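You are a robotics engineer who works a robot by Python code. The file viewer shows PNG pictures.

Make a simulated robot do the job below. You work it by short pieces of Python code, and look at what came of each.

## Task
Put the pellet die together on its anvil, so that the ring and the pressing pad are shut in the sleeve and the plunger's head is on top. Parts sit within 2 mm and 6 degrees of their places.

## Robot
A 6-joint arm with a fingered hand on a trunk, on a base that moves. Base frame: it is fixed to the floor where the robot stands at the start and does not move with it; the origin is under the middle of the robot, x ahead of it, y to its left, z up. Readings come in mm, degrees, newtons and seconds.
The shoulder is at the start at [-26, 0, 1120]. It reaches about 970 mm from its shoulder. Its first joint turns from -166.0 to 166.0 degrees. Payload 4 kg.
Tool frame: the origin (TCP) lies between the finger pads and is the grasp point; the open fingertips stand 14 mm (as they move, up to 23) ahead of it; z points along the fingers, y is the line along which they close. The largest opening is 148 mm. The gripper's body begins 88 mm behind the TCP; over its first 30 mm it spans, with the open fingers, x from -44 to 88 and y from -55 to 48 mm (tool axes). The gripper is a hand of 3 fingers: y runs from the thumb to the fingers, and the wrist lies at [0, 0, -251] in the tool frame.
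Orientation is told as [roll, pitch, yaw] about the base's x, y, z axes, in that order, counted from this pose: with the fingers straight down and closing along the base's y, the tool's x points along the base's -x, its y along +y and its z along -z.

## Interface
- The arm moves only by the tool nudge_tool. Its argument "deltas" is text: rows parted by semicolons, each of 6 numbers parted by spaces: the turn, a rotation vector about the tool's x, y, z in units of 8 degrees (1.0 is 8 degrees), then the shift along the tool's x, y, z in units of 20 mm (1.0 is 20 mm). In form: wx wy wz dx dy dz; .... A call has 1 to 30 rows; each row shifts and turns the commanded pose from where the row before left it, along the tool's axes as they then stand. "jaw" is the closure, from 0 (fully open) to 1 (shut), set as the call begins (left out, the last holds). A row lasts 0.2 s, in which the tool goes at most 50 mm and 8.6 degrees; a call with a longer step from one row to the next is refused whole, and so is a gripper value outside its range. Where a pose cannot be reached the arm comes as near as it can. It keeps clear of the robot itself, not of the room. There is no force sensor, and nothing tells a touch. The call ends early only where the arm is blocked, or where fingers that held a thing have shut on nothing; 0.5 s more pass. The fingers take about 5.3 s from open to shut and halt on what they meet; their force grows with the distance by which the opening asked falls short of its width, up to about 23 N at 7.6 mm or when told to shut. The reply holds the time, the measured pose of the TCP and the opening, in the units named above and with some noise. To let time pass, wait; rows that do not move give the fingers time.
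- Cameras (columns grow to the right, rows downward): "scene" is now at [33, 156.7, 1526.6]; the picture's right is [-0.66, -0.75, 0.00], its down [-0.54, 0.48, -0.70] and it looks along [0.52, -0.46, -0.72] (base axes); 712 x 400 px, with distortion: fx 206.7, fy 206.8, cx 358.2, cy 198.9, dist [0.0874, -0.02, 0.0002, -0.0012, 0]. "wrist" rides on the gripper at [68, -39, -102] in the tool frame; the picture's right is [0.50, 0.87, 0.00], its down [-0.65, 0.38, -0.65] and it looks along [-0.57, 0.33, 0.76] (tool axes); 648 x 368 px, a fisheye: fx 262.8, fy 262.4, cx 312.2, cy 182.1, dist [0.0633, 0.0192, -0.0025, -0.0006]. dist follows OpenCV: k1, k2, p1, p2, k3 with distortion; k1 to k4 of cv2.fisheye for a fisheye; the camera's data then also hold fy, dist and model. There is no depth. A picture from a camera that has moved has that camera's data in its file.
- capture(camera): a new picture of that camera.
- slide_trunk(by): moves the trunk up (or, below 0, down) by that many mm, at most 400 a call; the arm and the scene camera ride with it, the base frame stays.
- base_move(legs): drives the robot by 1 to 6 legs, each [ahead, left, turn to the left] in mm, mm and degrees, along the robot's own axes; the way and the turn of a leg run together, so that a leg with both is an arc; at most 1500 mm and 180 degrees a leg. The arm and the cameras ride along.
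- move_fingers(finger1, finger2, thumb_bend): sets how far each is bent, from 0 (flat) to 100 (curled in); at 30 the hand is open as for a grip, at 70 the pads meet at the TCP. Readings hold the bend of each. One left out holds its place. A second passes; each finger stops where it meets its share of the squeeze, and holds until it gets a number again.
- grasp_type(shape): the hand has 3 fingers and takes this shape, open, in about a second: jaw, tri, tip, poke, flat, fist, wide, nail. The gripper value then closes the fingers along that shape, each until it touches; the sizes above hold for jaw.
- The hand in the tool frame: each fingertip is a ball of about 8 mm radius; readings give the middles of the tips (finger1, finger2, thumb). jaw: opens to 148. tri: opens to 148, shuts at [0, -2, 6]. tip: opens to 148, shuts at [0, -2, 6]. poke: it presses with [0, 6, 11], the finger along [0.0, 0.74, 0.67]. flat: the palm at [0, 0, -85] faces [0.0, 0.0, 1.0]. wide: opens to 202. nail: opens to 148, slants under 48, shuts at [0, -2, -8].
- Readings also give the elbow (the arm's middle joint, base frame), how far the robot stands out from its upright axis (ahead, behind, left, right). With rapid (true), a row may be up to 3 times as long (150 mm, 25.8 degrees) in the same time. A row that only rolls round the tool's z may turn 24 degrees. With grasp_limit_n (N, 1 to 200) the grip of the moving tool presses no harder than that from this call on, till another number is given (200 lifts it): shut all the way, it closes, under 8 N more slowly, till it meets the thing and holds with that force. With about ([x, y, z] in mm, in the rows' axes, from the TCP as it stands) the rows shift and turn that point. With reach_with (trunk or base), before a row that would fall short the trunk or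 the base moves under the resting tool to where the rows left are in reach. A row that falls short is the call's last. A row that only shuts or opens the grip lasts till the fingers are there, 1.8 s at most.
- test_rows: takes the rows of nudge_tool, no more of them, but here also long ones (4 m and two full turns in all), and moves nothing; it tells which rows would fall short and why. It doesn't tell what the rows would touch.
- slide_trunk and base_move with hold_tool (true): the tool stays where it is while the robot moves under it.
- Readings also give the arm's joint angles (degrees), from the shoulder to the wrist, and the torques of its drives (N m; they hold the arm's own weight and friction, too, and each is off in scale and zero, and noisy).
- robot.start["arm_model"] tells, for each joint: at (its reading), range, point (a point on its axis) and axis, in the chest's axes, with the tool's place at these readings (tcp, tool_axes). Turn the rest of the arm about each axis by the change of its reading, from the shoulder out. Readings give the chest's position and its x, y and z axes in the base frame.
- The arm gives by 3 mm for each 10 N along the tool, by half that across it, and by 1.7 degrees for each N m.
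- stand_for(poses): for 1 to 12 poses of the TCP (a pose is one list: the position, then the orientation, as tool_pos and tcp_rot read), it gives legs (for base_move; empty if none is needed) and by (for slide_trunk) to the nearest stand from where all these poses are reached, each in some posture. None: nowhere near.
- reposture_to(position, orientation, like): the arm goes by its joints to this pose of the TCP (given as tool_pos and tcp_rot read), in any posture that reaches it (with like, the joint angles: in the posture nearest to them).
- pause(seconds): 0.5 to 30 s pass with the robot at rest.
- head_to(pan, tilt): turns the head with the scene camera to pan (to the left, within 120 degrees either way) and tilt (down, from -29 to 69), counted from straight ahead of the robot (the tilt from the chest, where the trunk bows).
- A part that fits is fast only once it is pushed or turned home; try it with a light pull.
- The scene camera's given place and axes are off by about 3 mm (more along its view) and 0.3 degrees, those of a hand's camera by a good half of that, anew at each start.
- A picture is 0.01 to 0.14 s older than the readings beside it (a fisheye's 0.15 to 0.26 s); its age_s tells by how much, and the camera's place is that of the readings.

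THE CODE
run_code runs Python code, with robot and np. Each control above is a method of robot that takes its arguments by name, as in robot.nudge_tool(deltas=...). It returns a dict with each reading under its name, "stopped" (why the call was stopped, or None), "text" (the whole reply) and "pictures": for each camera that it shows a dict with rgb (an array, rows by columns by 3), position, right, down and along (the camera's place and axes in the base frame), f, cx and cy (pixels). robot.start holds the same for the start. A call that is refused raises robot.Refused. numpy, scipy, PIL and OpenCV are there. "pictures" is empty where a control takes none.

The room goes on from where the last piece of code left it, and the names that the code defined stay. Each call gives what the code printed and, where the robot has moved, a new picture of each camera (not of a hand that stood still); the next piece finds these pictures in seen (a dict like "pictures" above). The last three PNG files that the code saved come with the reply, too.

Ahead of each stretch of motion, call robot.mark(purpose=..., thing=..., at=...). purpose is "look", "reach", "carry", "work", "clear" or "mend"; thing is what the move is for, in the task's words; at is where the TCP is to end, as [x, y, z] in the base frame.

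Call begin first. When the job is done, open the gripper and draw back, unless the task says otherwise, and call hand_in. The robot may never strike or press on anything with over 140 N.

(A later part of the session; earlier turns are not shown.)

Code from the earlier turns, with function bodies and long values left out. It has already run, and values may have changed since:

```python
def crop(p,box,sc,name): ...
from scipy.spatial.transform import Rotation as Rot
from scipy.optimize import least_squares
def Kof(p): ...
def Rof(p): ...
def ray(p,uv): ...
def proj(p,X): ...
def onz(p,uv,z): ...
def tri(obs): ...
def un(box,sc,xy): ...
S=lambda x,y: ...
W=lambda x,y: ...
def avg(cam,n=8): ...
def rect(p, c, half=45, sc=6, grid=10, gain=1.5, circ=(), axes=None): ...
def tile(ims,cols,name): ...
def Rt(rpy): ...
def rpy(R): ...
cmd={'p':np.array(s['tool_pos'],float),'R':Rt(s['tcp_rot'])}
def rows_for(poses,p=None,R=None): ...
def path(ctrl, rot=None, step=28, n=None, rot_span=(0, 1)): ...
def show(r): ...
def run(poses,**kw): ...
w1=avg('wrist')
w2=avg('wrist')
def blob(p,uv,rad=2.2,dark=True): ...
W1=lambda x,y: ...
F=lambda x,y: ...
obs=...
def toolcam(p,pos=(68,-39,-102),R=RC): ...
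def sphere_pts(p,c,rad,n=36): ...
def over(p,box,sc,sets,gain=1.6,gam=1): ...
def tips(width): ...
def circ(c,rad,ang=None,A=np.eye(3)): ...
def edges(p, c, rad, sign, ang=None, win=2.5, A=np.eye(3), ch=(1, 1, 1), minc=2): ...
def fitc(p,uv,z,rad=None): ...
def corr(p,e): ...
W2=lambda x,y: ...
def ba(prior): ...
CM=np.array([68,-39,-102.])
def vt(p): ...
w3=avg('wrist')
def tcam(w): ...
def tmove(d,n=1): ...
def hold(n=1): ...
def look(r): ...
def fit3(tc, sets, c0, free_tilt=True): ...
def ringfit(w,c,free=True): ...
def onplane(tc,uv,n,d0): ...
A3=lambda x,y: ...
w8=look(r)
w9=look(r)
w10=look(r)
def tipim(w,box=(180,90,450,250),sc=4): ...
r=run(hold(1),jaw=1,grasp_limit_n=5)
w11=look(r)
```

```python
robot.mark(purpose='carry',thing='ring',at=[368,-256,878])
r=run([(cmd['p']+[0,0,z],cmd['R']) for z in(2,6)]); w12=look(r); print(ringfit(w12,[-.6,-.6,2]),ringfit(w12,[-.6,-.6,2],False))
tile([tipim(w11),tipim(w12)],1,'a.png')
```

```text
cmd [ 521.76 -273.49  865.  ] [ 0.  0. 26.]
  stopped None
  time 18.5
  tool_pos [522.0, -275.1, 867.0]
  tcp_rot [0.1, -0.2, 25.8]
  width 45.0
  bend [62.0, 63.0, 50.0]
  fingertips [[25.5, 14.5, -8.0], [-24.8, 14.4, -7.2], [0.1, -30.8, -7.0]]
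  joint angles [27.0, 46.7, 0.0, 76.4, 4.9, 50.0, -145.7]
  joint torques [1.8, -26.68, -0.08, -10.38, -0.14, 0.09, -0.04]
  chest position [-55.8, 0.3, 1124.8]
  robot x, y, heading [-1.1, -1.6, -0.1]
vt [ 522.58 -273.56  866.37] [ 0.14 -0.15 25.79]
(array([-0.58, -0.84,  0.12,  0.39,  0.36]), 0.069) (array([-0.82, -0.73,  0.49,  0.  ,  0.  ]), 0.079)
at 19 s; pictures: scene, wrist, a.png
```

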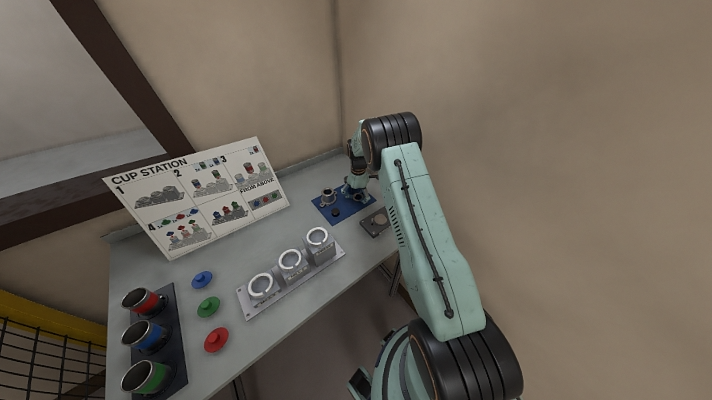

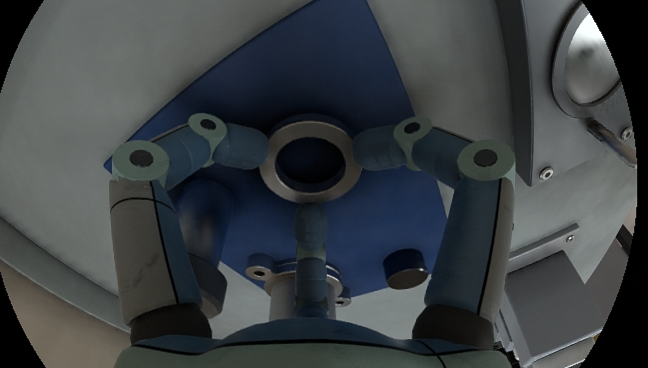

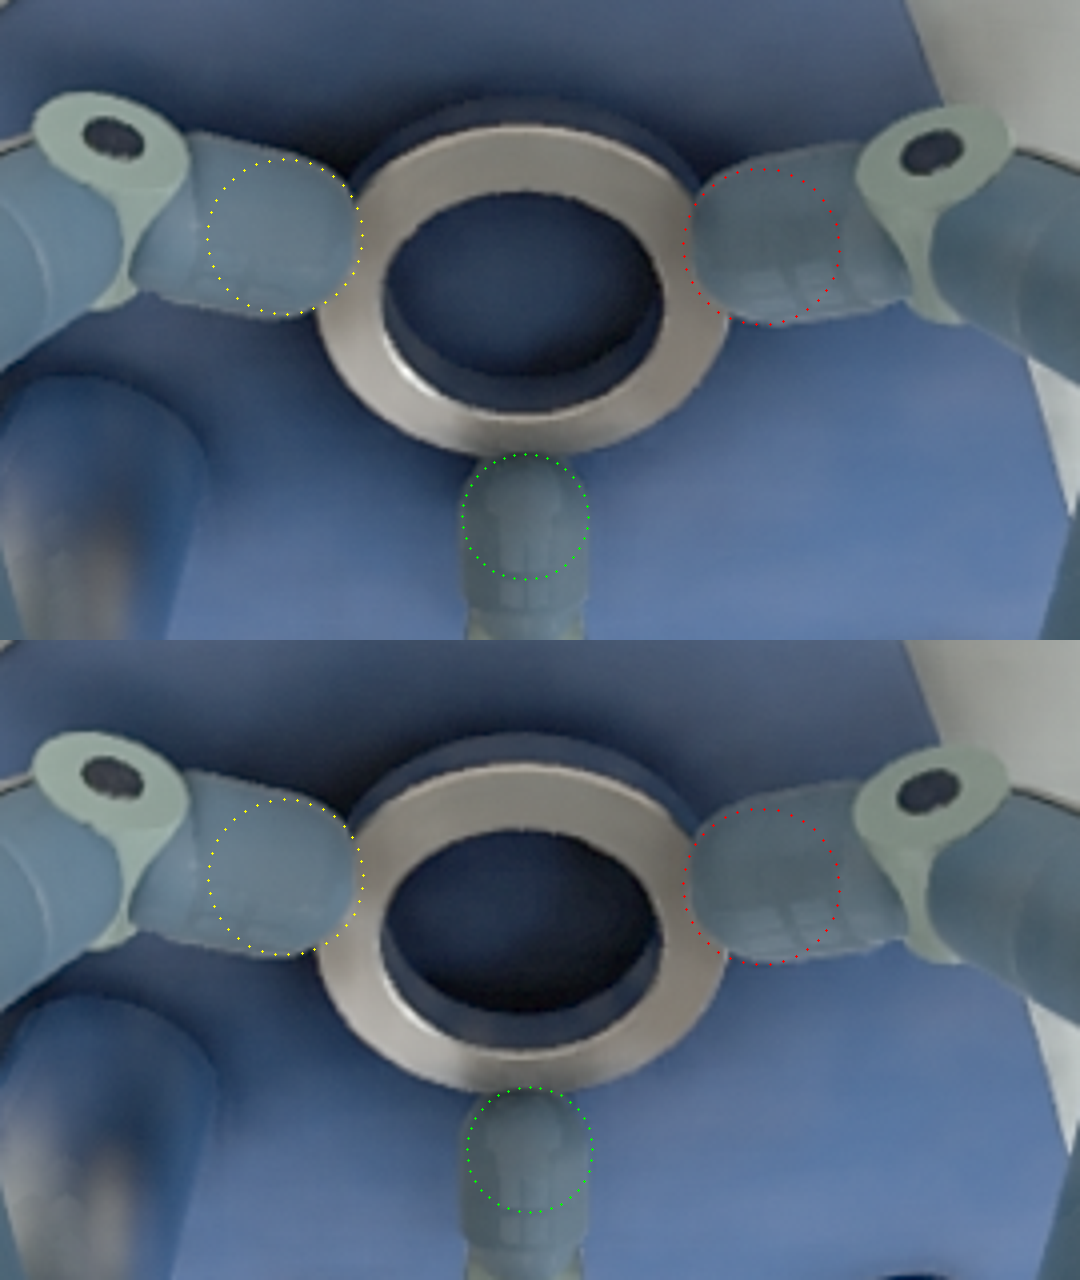

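```python
w13=avg('wrist'); print(ringfit(w13,[-.6,-.6,.3]),ringfit(w13,[-.6,-.6,.3],False))
AC=np.array([367.4,-256.1,870.0]); AY=-4.0
AR=Rot.from_euler('z',AY,degrees=True).as_matrix()
tile([rect(w,AC,50,7,circ=(26.5,34),axes=AR) for w in(w1,w2,w8,w12)],2,'a.png')
```

```text
(array([-0.57, -0.85,  0.12,  0.38,  0.39]), 0.07) (array([-0.81, -0.73,  0.49,  0.  ,  0.  ]), 0.087)
at 19 s; pictures: a.png
```

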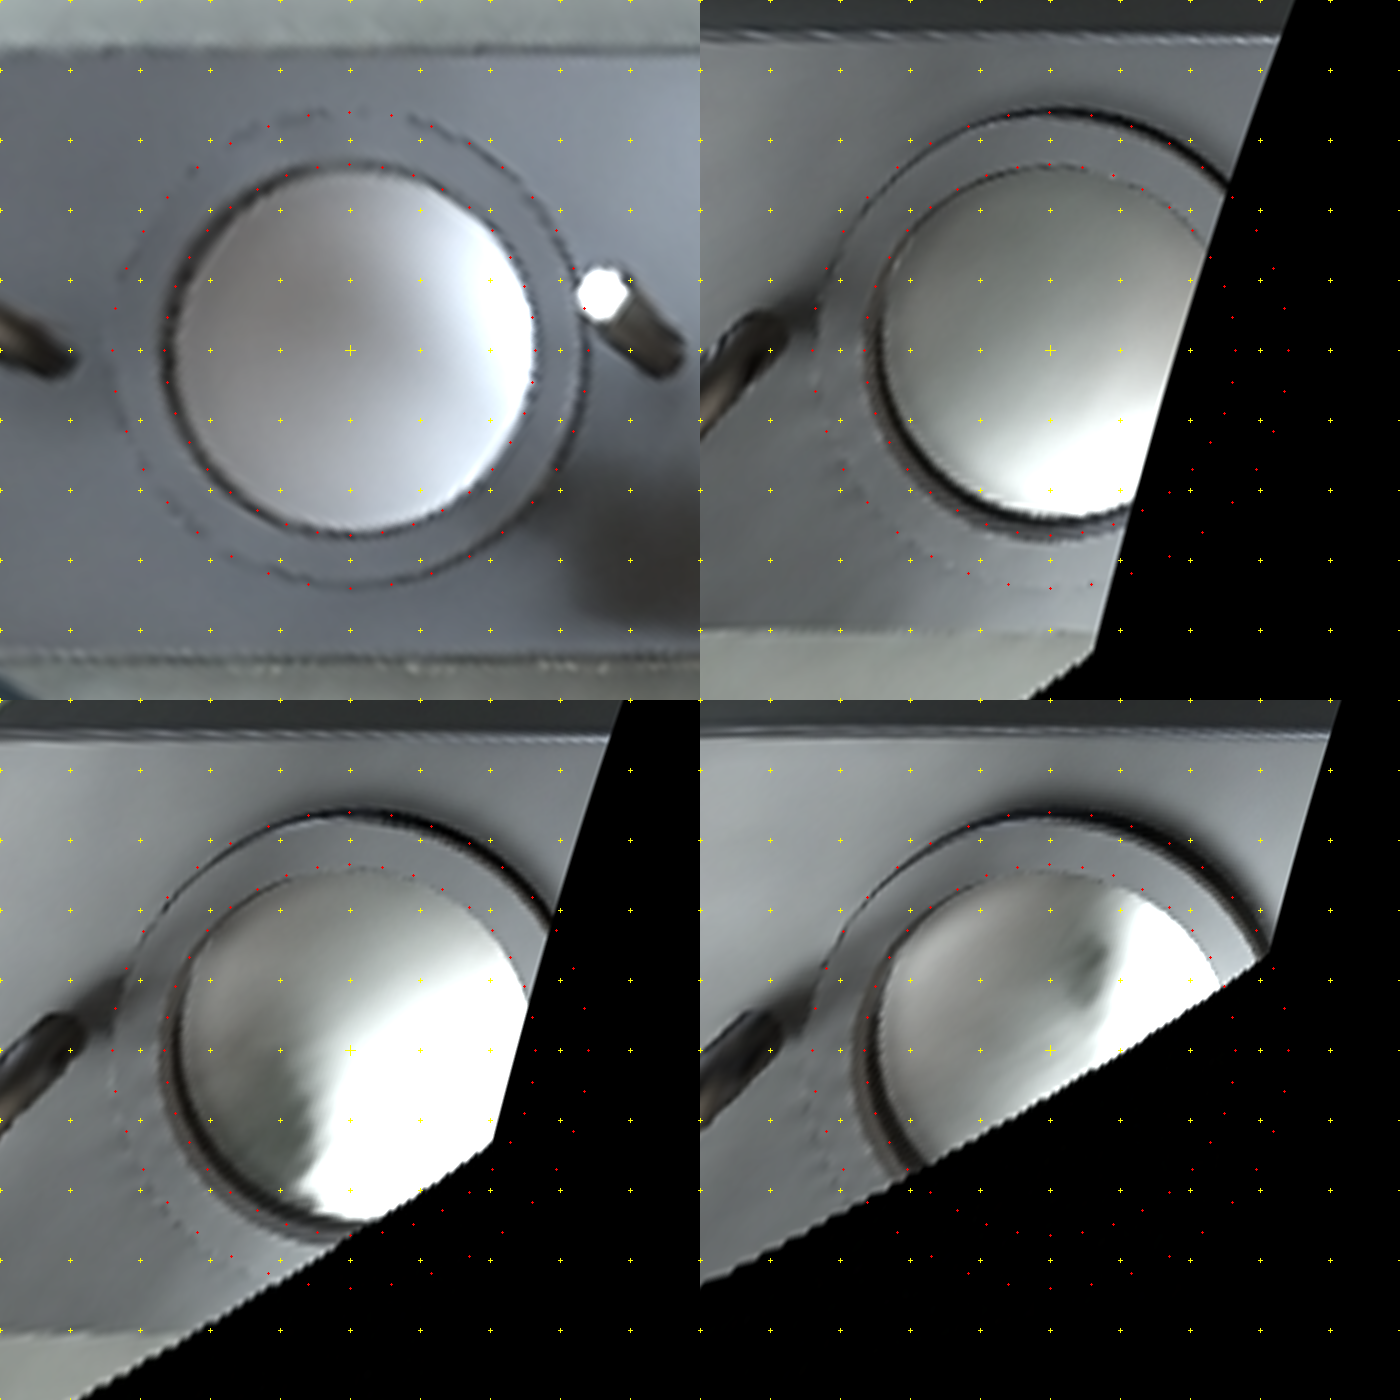

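```python
P=path([[521,-273.4,893],[490,-267,888],[420,-259.5,886],[366.6,-255.7,883]],step=18)
for q,_ in P: print(q)
r=run(P); w14=look(r); print(ringfit(w14,[-.6,-.6,.5]),ringfit(w14,[-.6,-.6,.5],False))
over(w14,(150,0,510,290),4.2,[],1.3,.6).save('a.png')
```

```text
[ 520.85 -273.32  871.26]
[ 515.7  -272.4   879.14]
[ 504.74 -270.63  884.18]
[ 490.69 -268.58  886.33]
[ 474.99 -266.48  886.99]
[ 458.37 -264.44  886.9 ]
[ 441.43 -262.52  886.43]
[ 424.79 -260.77  885.79]
[ 409.02 -259.23  885.11]
[ 394.72 -257.93  884.44]
[ 382.49 -256.91  883.84]
[ 372.92 -256.16  883.35]
[ 366.6 -255.7  883. ]
cmd [ 366.6 -255.7  883. ] [ 0.  0. 26.]
  stopped None
  time 21.6
  tool_pos [365.7, -256.4, 885.4]
  tcp_rot [0.1, -0.2, 25.8]
  width 45.2
  bend [62.0, 63.0, 50.0]
  fingertips [[26.8, 14.4, -7.0], [-24.7, 14.0, -7.6], [-0.2, -31.7, -7.6]]
  joint angles [33.7, 28.7, 0.0, 111.4, 8.3, 33.6, -156.2]
  joint torques [1.56, -19.53, 0.11, -7.92, -0.17, -0.04, -0.04]
  chest position [-55.8, 0.3, 1124.8]
  robot x, y, heading [-1.1, -1.6, -0.1]
vt [ 366.02 -255.55  885.17] [ 0.07 -0.19 25.78]
(array([-0.28, -0.21,  0.1 ,  1.4 , -0.7 ]), 0.104) (array([-0.55, -0.27,  0.34,  0.  , -0.  ]), 0.159)
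at 22 s; pictures: scene, wrist, a.png
```

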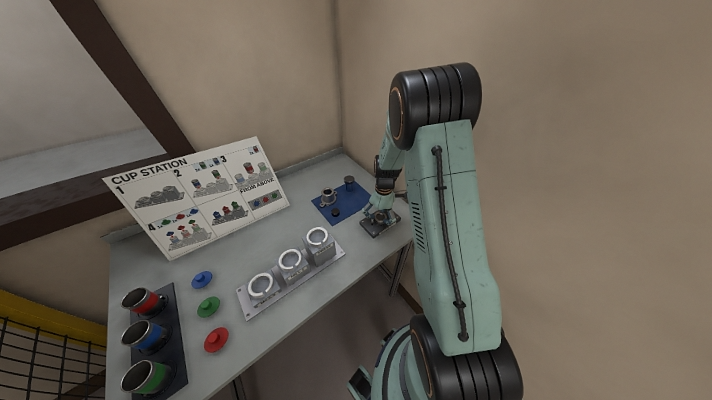

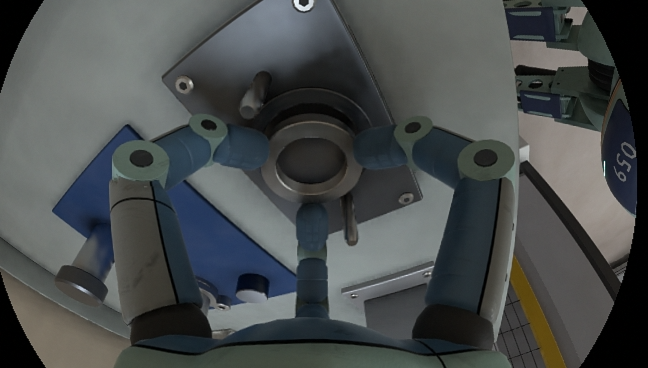

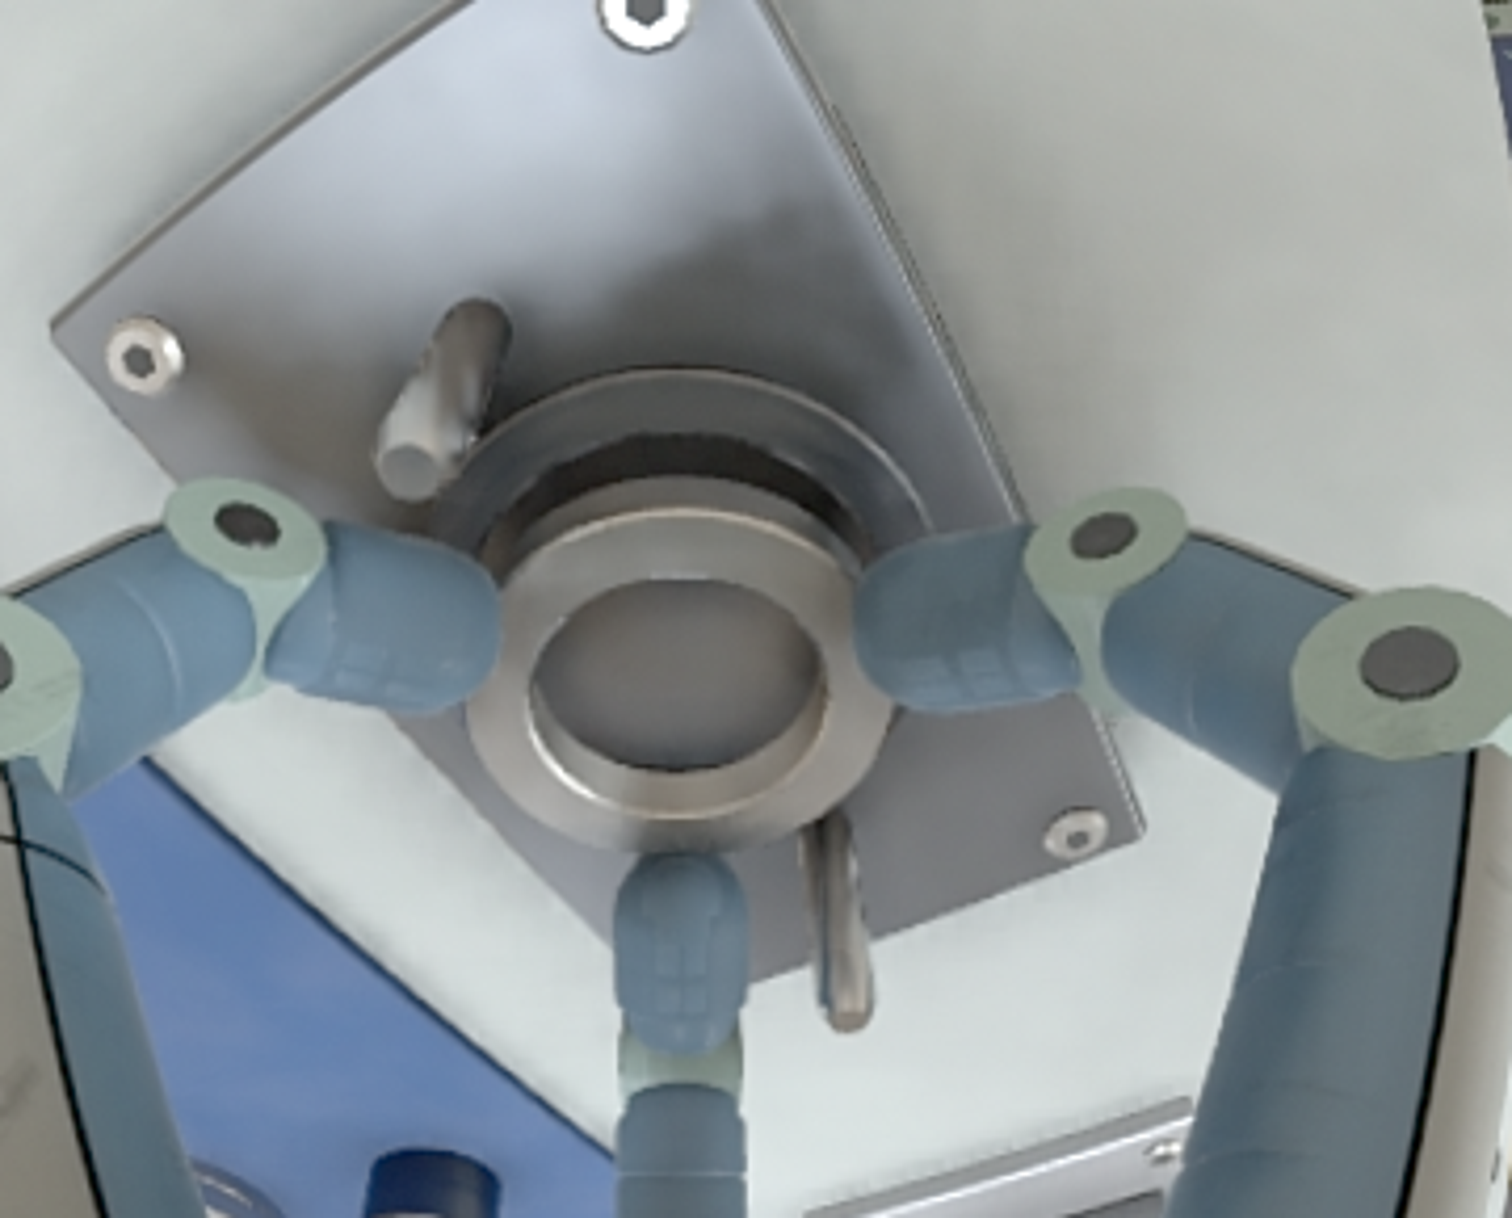

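```python
A14=lambda x,y:un((150,0),4.2,(x,y))
OB={k:list(v) for k,v in obs.items() if k[:3]=='scr'}
OB['pin1']=[obs['pin1'][1],(w14,A14(849,1020))]
OB['pin2']=[(w1,blob(w1,W1(447,537),5.5,False)),(w14,A14(406,459))]
OB['scr1'].append((w14,A14(645,8))); OB['scr2'].append((w14,blob(w14,A14(139,359),5.2))); OB['scr4'].append((w14,blob(w14,A14(1078,837),3.8)))
for w in(w3,w8,w9,w12):
    OB['scr3'].append((w,blob(w,proj(w,[405.7,-195.1,871])[0],3.6)))
OB['scr4'].append((w8,blob(w8,proj(w8,[337.8,-189.9,870.6])[0],2.8)))
def anvil_pts(m):
    a,b,s_,h=m; return {'scr1':[-a,-b,0],'scr2':[a,-b,0],'scr3':[a,b,0],'scr4':[-a,b,0],'pin1':[0,s_,h],'pin2':[0,-s_,h]}
def ba2(OB,verbose=True):
    ws=[];[ws.append(w) for o in OB.values() for w,_ in o if not any(w is q for q in ws)]
    idx=lambda w:[i for i,q in enumerate(ws) if q is w][0]
    x0=np.r_[367.4,-256.1,870.5,-4,34,64,44,33,np.zeros(6+6*len(ws))]
    def res(x,det=False):
        R=Rot.from_euler('z',x[3],degrees=True).as_matrix(); M=anvil_pts(x[4:8]); e=x[8:14]; D=x[14:].reshape(-1,6)
        cams=[corr(w,e+D[i]) for i,w in enumerate(ws)]
        o=[e[:3]/.05,e[3:]/.17,(D[:,:3]/.7).ravel(),(D[:,3:]/.07).ravel()]
        for k in OB:
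            for w,uv in OB[k]:
                d=proj(cams[idx(w)],x[:3]+R@M[k])[0]-uv; o.append(d/.3)
                if det: print(k,idx(w),d)
        return np.concatenate(o)
    f=least_squares(res,x0,loss='soft_l1',f_scale=2); print(f.x[:14],f.cost)
    if verbose: res(f.x,True); print(f.x[14:].reshape(-1,6))
    return f.x
xb=ba2(OB); AM=xb[4:8]
def anvil_in_tool(w,o,tilt_sd=.2):
    tc=tcam(w); p,R=vt(w); M=anvil_pts(AM); Ra=R.T@Rot.from_euler('z',xb[3],degrees=True).as_matrix()
    def res(x):
        A=Rot.from_rotvec(np.radians(x[3:])).as_matrix()@Ra
        return np.concatenate([x[3:]/tilt_sd]+[(proj(tc,x[:3]+A@M[k])[0]-uv)/.3 for k,uv in o.items()])
    f=least_squares(res,np.r_[R.T@(xb[:3]-p),0,0,0]); print('anvil in tool',f.x,'res',f.fun[3:]*.3)
    return f.x[:3],Rot.from_rotvec(np.radians(f.x[3:])).as_matrix()@Ra
c,A=anvil_in_tool(w14,{k:uv for k in OB for w,uv in OB[k] if w is w14})
tc=tcam(w14); x=ringfit(w14,[-.6,-.6,.5])[0]
over(w14,(225,60,405,215),8,[proj(tc,circ(c,26.6,A=A)),proj(tc,circ(c,34,A=A)),proj(tc,circ([-.55,-.27,.34],25.6)),proj(tc,circ([-.55,-.27,.34],17.36)),proj(tc,circ([-.55,-.27,7.6],25.7,np.arange(-90,30,6)))],1.3,.6).save('a.png')
```

```text
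[ 366.09 -256.67  870.35   -4.12   33.99   63.89   44.58   32.45   -0.      0.      0.      0.2     0.02    0.05] 16.139838661920706
scr1 0 [0.07 0.09]
scr1 1 [0.18 0.14]
scr1 2 [ 0.06 -0.39]
scr2 0 [0.06 0.01]
scr2 1 [ 0.15 -0.07]
scr2 2 [0.16 0.05]
scr3 0 [ 0.05 -0.13]
scr3 1 [0.03 0.2 ]
scr3 3 [0.12 0.  ]
scr3 4 [-0.02  0.03]
scr3 5 [0.04 0.02]
scr3 6 [-0.05  0.11]
scr3 7 [ 0.01 -0.12]
scr4 0 [-0.25  0.04]
scr4 1 [0.03 0.34]
scr4 3 [0.2  0.08]
scr4 2 [-0.2  -0.22]
scr4 5 [-0.05 -0.07]
pin1 3 [-0.24 -0.06]
pin1 2 [ 0.11 -0.08]
pin2 1 [-0.35 -0.94]
pin2 2 [-0.12  0.55]
[[-0.25 -0.06  0.1  -0.   -0.01 -0.  ]
 [ 0.96 -0.15 -0.26 -0.01  0.01  0.05]
 [-0.4   0.24 -0.17  0.05  0.   -0.04]
 [ 0.12  0.26 -0.04 -0.    0.02  0.01]
 [-0.35  0.04 -0.06 -0.01 -0.01  0.01]
 [ 0.26 -0.13  0.2   0.01  0.   -0.02]
 [-1.37  0.25 -0.4  -0.02 -0.01  0.02]
 [ 0.84 -0.41  0.69  0.02  0.   -0.03]]
anvil in tool [ 0.37 -1.11 14.69 -0.17 -0.29  0.02] res [ 0.07 -0.34  0.25 -0.02 -0.22 -0.11  0.05 -0.04 -0.14  0.35]
at 22 s; pictures: a.png
```

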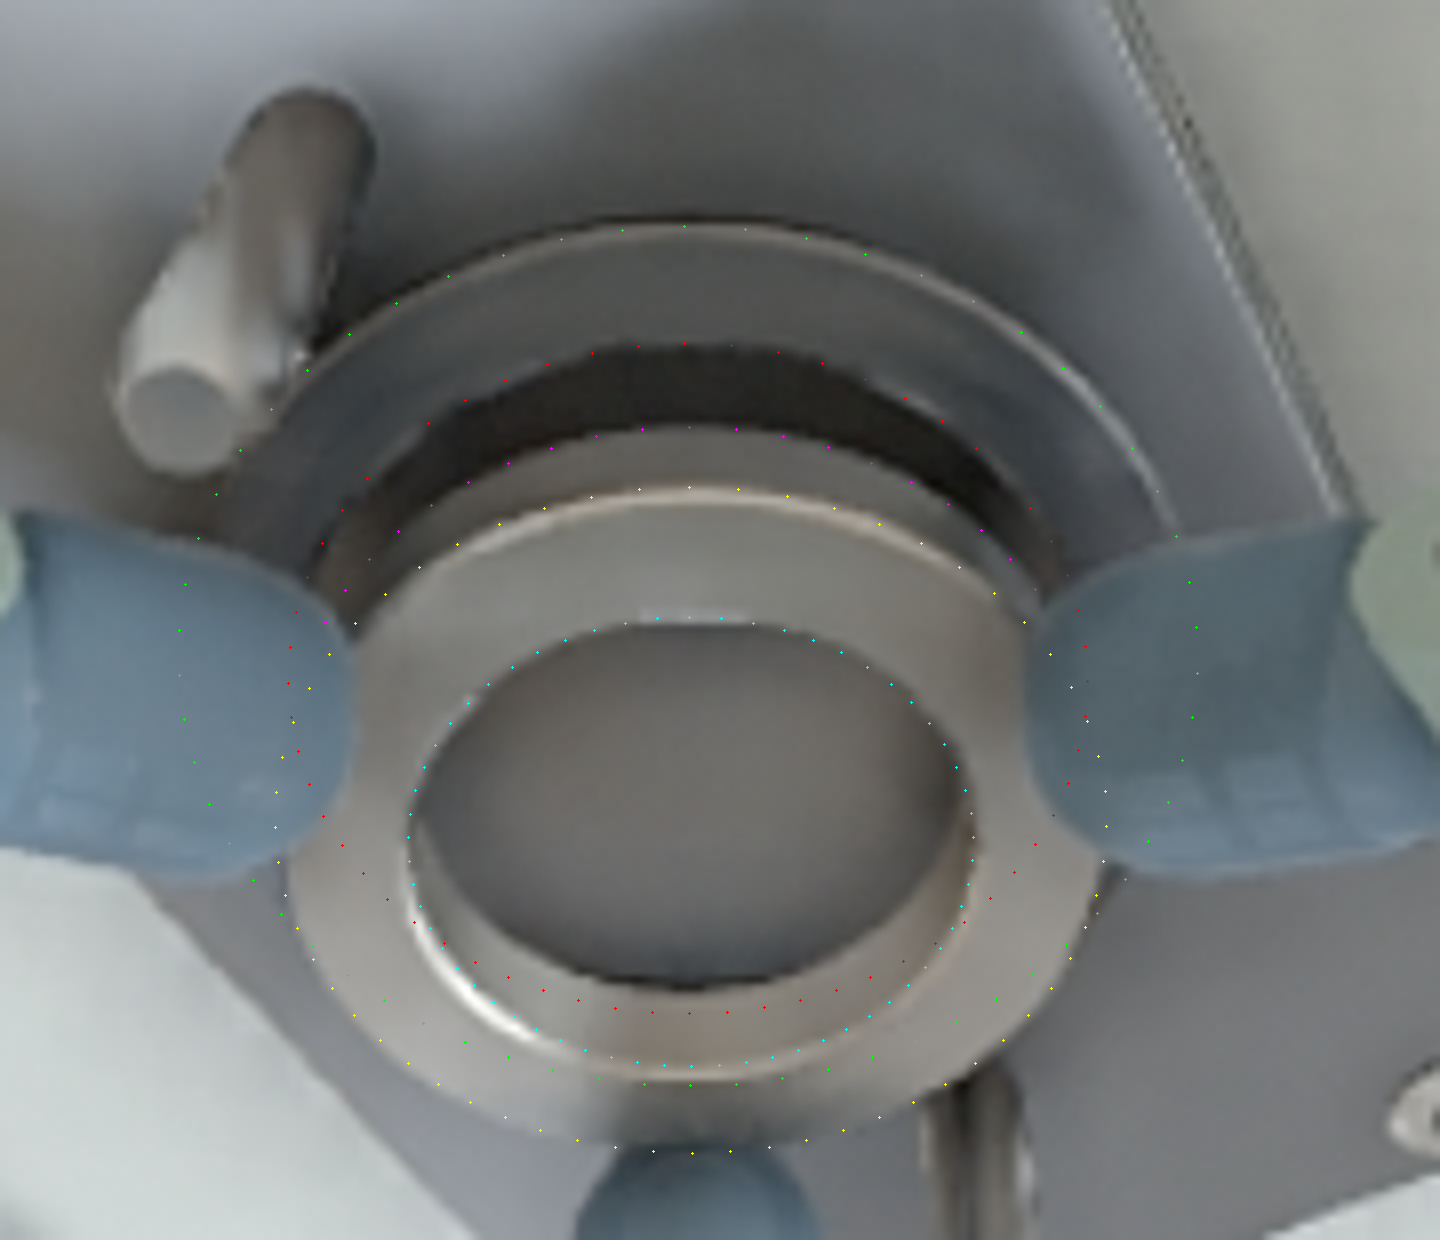

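```python
def tpath(ds): return [(cmd['p']+cmd['R']@np.array(d,float),cmd['R']) for d in ds]
r=run(tpath([[.95,-.65,3.5],[.95,-.65,6.5],[.95,-.65,8.5],[.95,-.65,10.2]])); w15=look(r); print(ringfit(w15,[-.6,-.6,.3]),ringfit(w15,[-.6,-.6,.3],False))
def find_screws(w,c,A,names):
    tc=tcam(w);M=anvil_pts(AM);o={}
    for k in names:
        X=c+A@M[k]; uv=proj(tc,X)[0]; rad=3.0*262/np.linalg.norm(X-CM); o[k]=blob(w,uv,rad)
    return o
o=find_screws(w15,c-[.95,-.65,9.6],A,['scr1','scr2','scr4']); print(o)
c15,A15=anvil_in_tool(w15,o)
tc=tcam(w15)
over(w15,(170,0,430,230),6,[proj(tc,circ(c15,26.6,A=A15)),proj(tc,circ(c15,34,A=A15)),list(o.values())],1.3,.6).save('a.png')
```

```text
cmd [ 366.03 -256.7   872.8 ] [ 0.  0. 26.]
  stopped None
  time 22.6
  tool_pos [364.9, -258.2, 877.0]
  tcp_rot [0.1, -0.1, 25.8]
  width 45.4
  bend [62.0, 63.0, 50.0]
  fingertips [[25.8, 14.3, -7.7], [-24.7, 14.0, -7.6], [-0.2, -31.7, -7.6]]
  joint angles [33.8, 29.8, 0.0, 111.3, 8.5, 32.7, -156.5]
  joint torques [1.33, -17.63, -0.01, -7.1, -0.15, 0.0, 0.03]
  chest position [-56.0, 0.4, 1124.8]
  robot x, y, heading [-1.1, -1.6, -0.1]
vt [ 365.79 -256.25  876.77] [ 0.08 -0.1  25.85]
(array([-0.54,  0.  ,  0.56,  1.28, -1.28]), 0.1) (array([-0.47, -0.27,  0.3 ,  0.  , -0.  ]), 0.154)
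{'scr1': array([304.84,   5.79]), 'scr2': array([178.03,  95.12]), 'scr4': array([409.67, 211.08])}
anvil in tool [-0.5   0.27  6.04 -0.15 -0.02  0.04] res [ 0.08  0.24 -0.24 -0.12  0.15 -0.18]
at 23 s; pictures: scene, wrist, a.png
```

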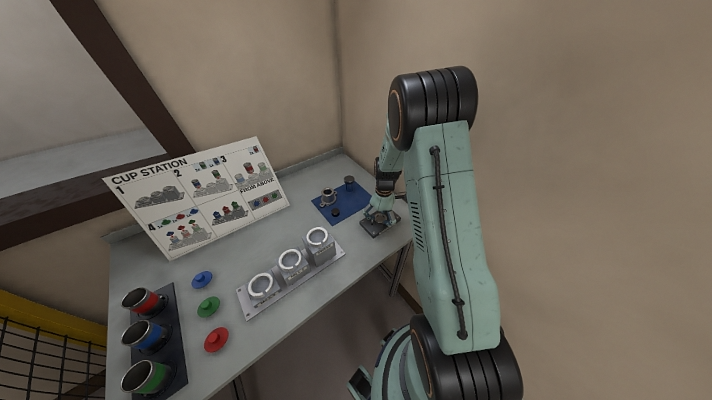

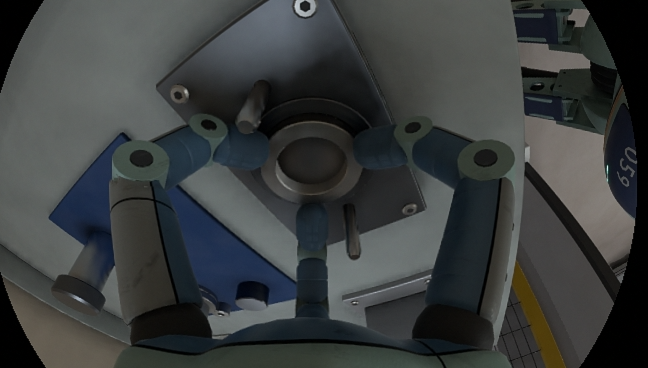

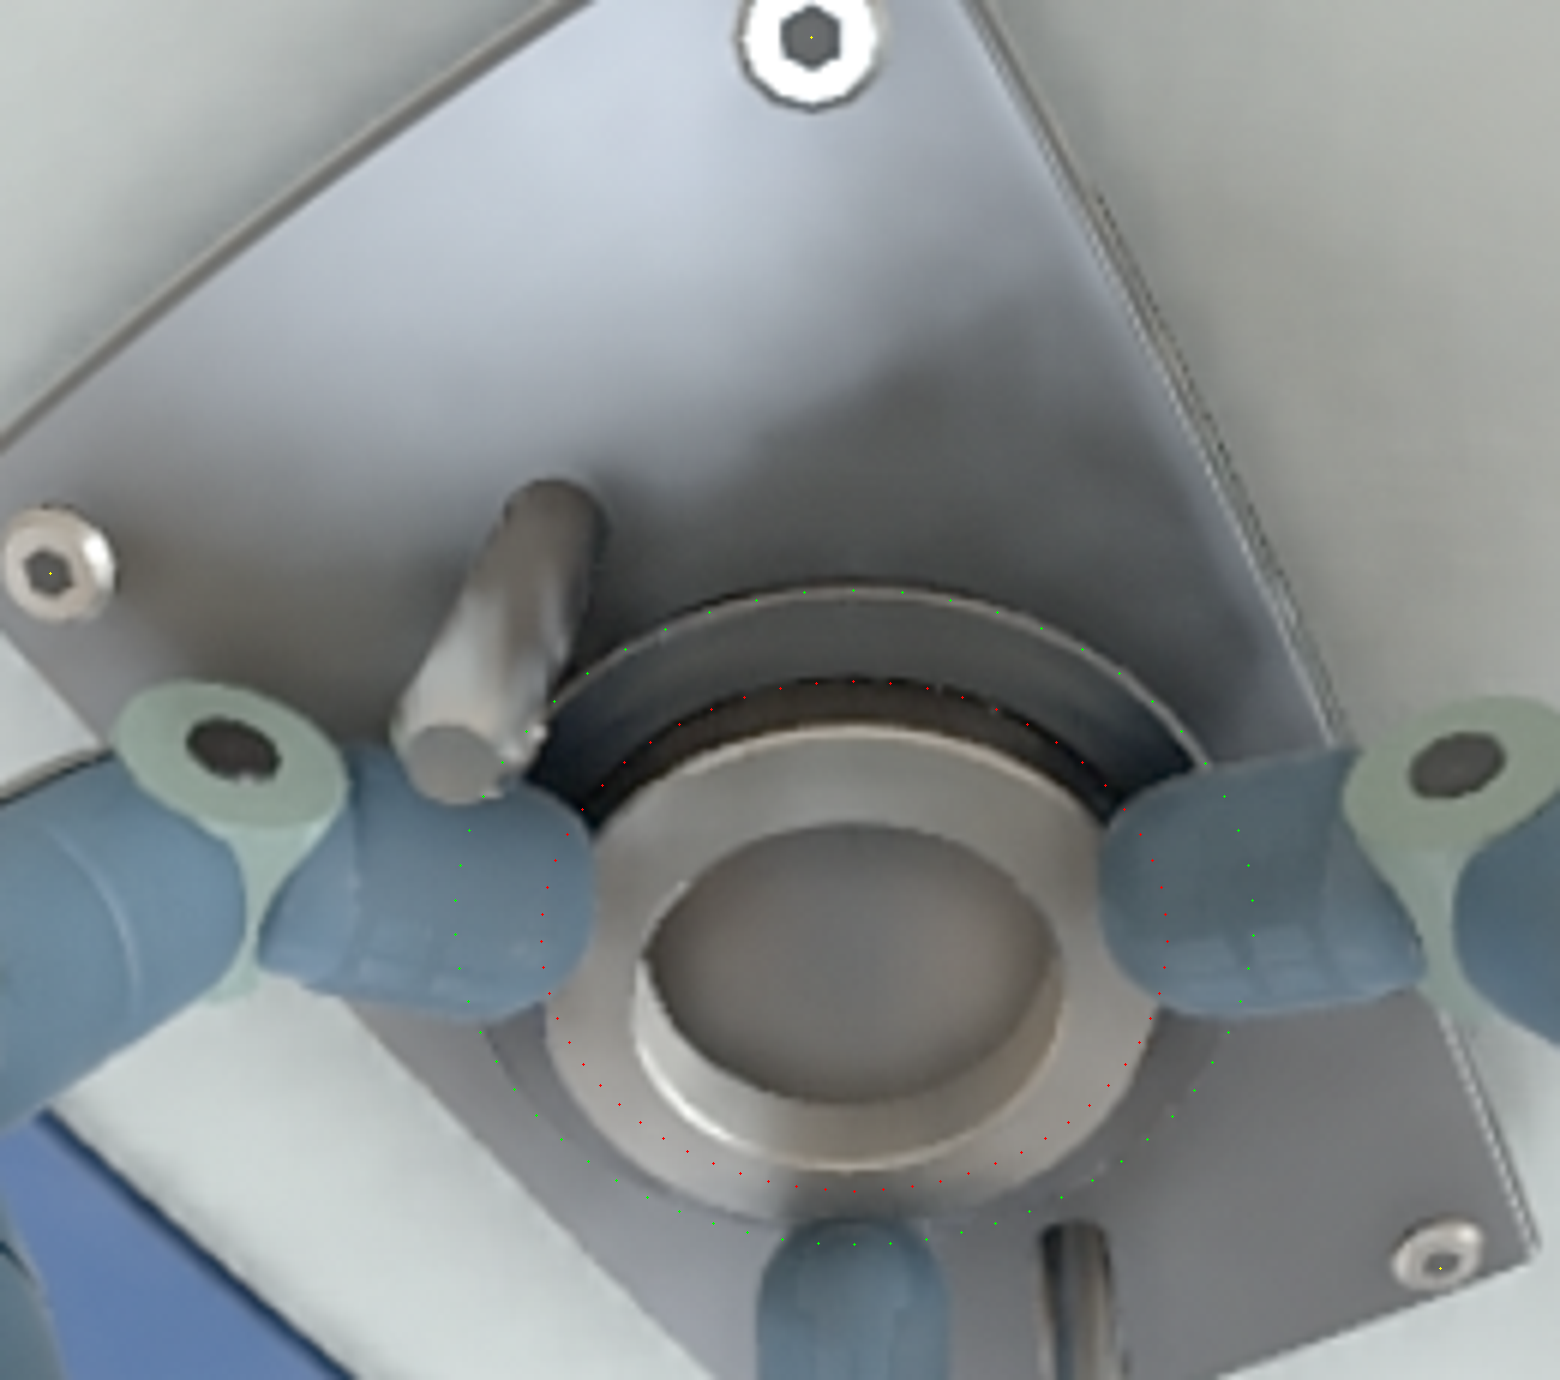

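```python
robot.mark(purpose='clear',thing='ring',at=[378,-248,938])
r=run(tpath([[0,0,-1.0]]),jaw=0.655); w16=look(r)
tipim(w16).save('b.png')
if r['width']>48:
    r=run(path([[366,-256.7,905],[366,-256.7,930],[378,-248,936]],step=20)); w17=look(r)
    over(w17,(190,0,450,230),6,[],1.3,.6).save('a.png')
```

```text
cmd [ 366.03 -256.7   873.8 ] [ 0.  0. 26.]
  stopped None
  time 23.3
  tool_pos [366.7, -257.7, 875.5]
  tcp_rot [0.1, -0.1, 25.8]
  width 47.9
  bend [61.0, 62.0, 43.0]
  fingertips [[27.8, 16.2, -7.6], [-26.0, 14.8, -8.1], [0.6, -33.0, -6.3]]
  joint angles [33.8, 29.9, 0.0, 111.3, 8.5, 32.6, -156.5]
  joint torques [1.45, -19.47, -0.1, -7.26, -0.06, -0.05, -0.1]
  chest position [-55.8, 0.3, 1124.7]
  robot x, y, heading [-1.1, -1.6, -0.1]
vt [ 366.15 -256.73  874.52] [ 0.21 -0.15 25.95]
at 23 s; pictures: scene, wrist, b.png
```

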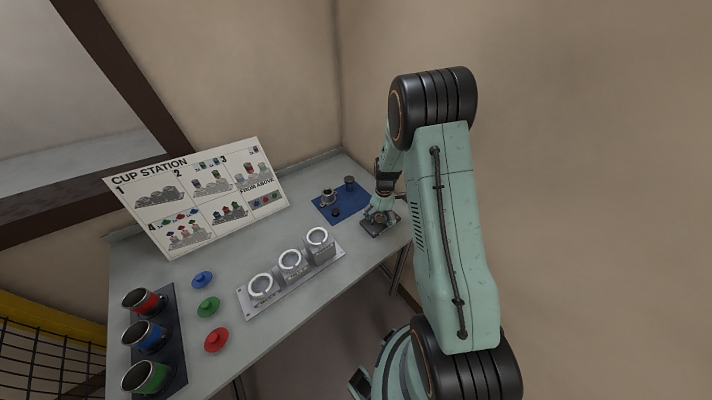

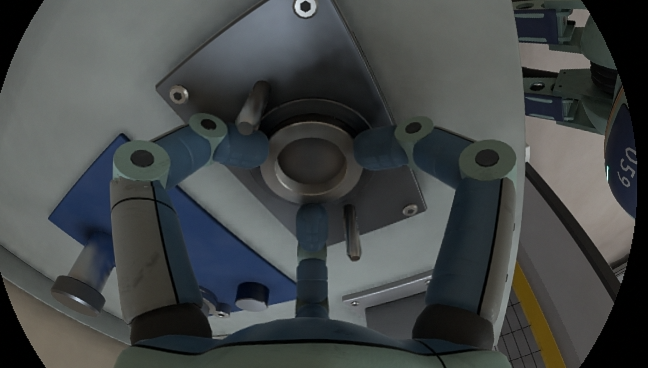

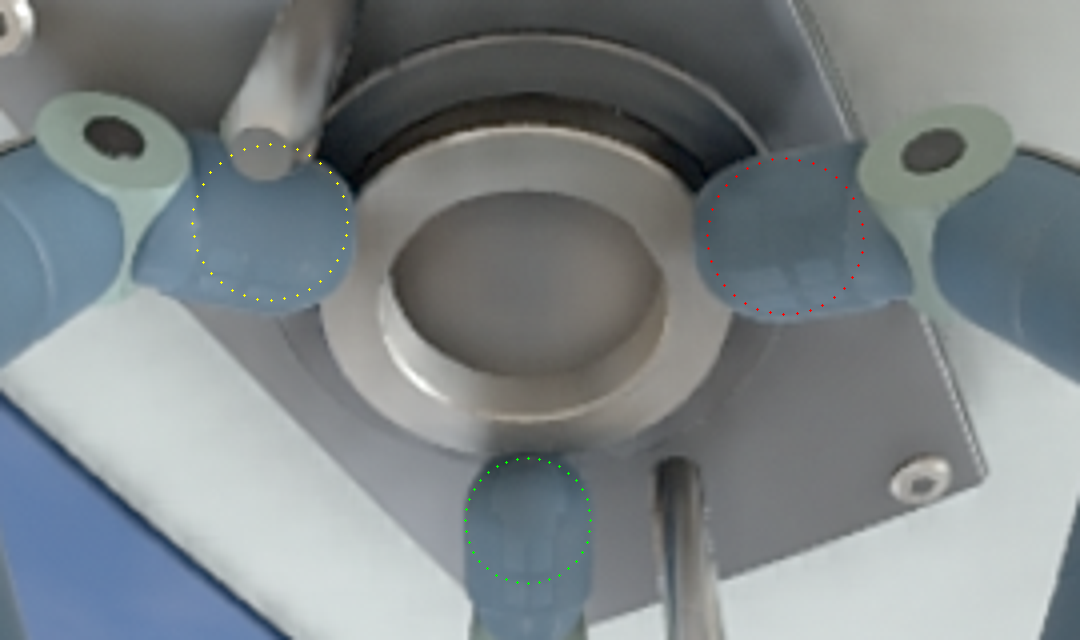

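```python
import time
w16b=avg('wrist'); w16b['r']=r
tile([tipim(w15),tipim(w16b)],1,'b.png')
def look(r):
    time.sleep(.3)
    w=avg('wrist'); w['r']=r; print('vt',vt(w)[0],rpy(vt(w)[1])); return w
# pad from the earlier pictures
pc=np.array([519.7,-143.5,872.4])
ims=[]
for w in(w1,w2,w8,w12):
    u,v=proj(w,pc-[0,0,8])[0].round().astype(int)
    ims.append(over(w,(u-30,v-30,u+30,v+30),10,[proj(w,circ(pc,16)),proj(w,circ([pc[0],pc[1],853.6],16))],1.3,.5))
tile(ims,2,'a.png')
```

```text
at 23 s; pictures: b.png, a.png
```

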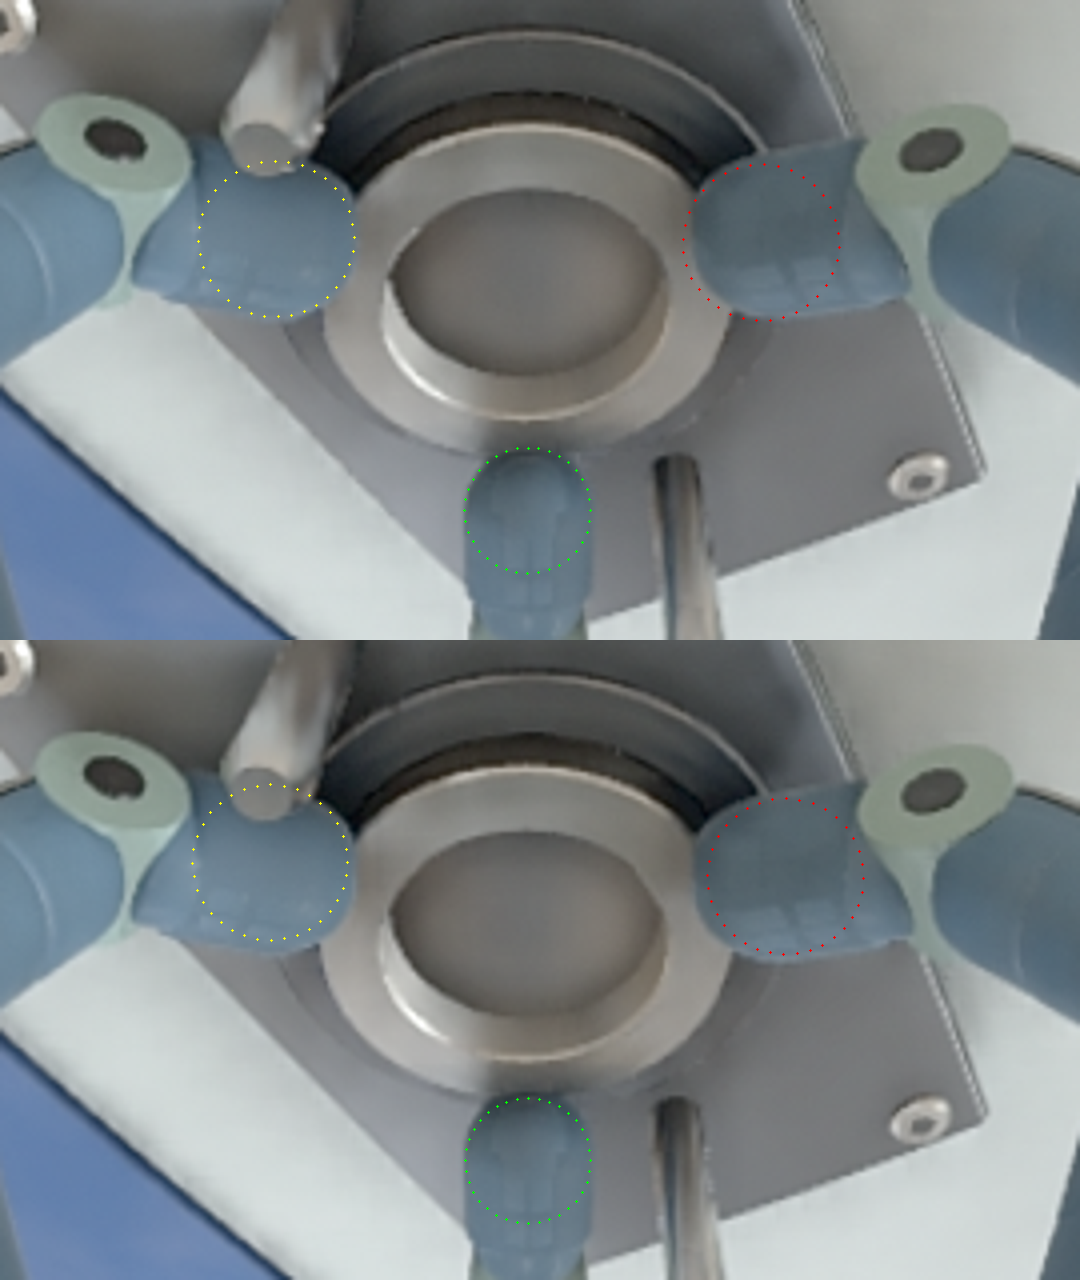

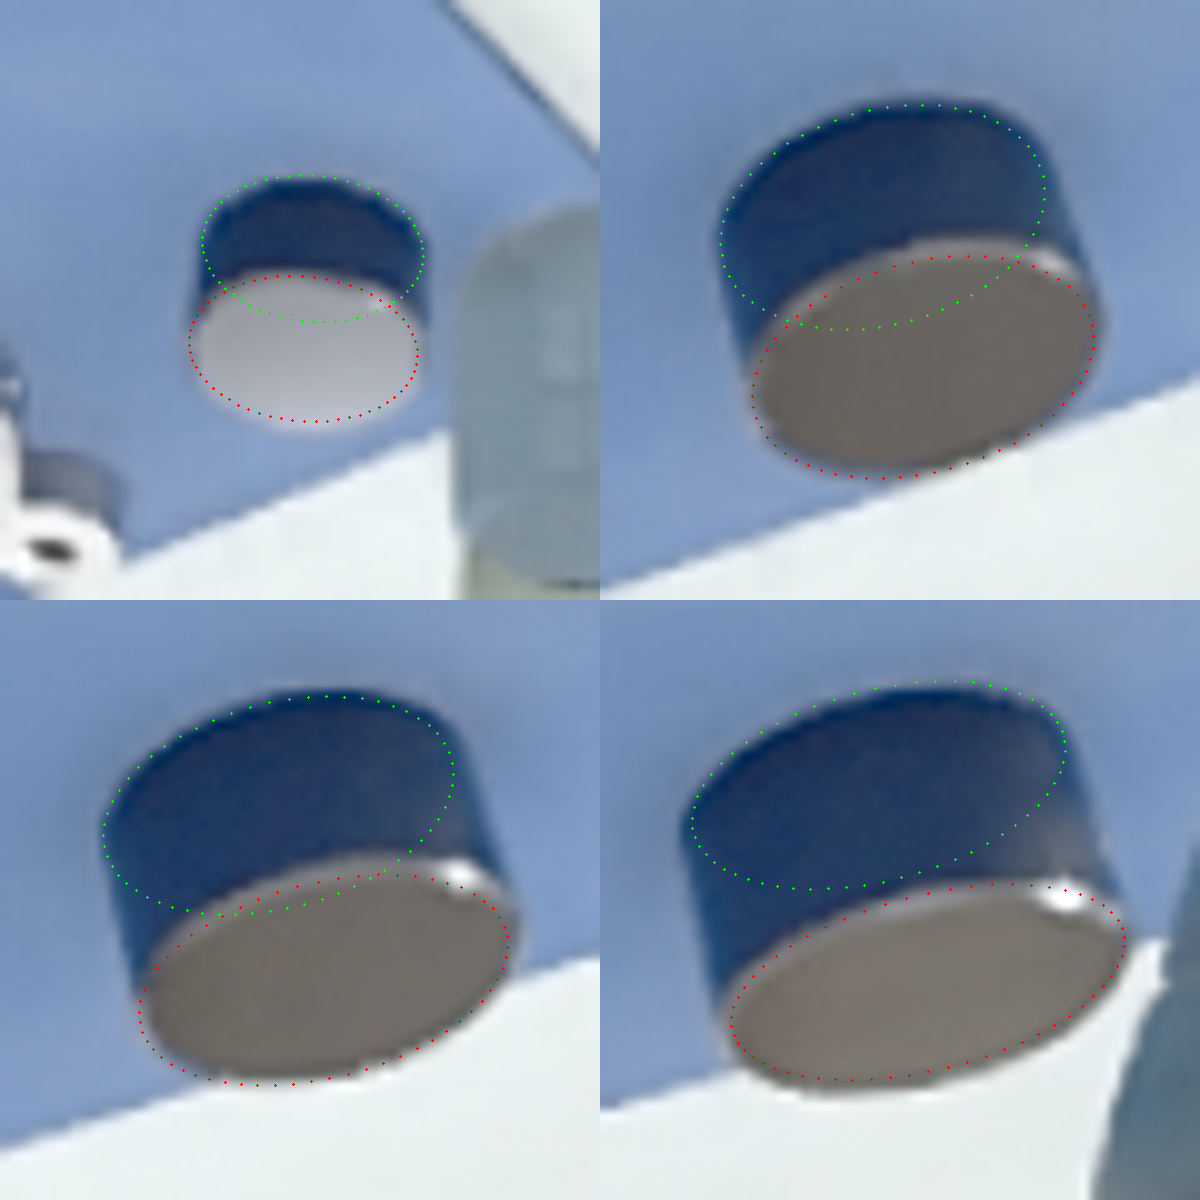

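```python
r=run(hold(1)+path([[366,-256.7,905],[366,-256.7,930],[378,-248,936]],step=20),jaw=0.65); w17=look(r)
over(w17,(190,0,450,230),6,[],1.3,.6).save('a.png')
```

```text
cmd [ 378. -248.  936.] [ 0.  0. 26.]
  stopped None
  time 25.0
  tool_pos [377.8, -251.4, 937.8]
  tcp_rot [0.1, -0.1, 25.8]
  width 51.5
  bend [59.0, 59.0, 48.0]
  fingertips [[30.5, 16.5, -6.4], [-29.3, 16.7, -6.0], [0.4, -33.3, -6.1]]
  joint angles [32.7, 23.4, 0.0, 109.1, 6.7, 41.0, -153.4]
  joint torques [1.31, -19.7, -0.1, -8.37, -0.05, 0.04, -0.05]
  chest position [-55.8, 0.3, 1124.8]
  robot x, y, heading [-1.1, -1.6, -0.1]
vt [ 377.98 -248.78  937.25] [ 0.04 -0.1  25.89]
at 25 s; pictures: scene, wrist, a.png
```

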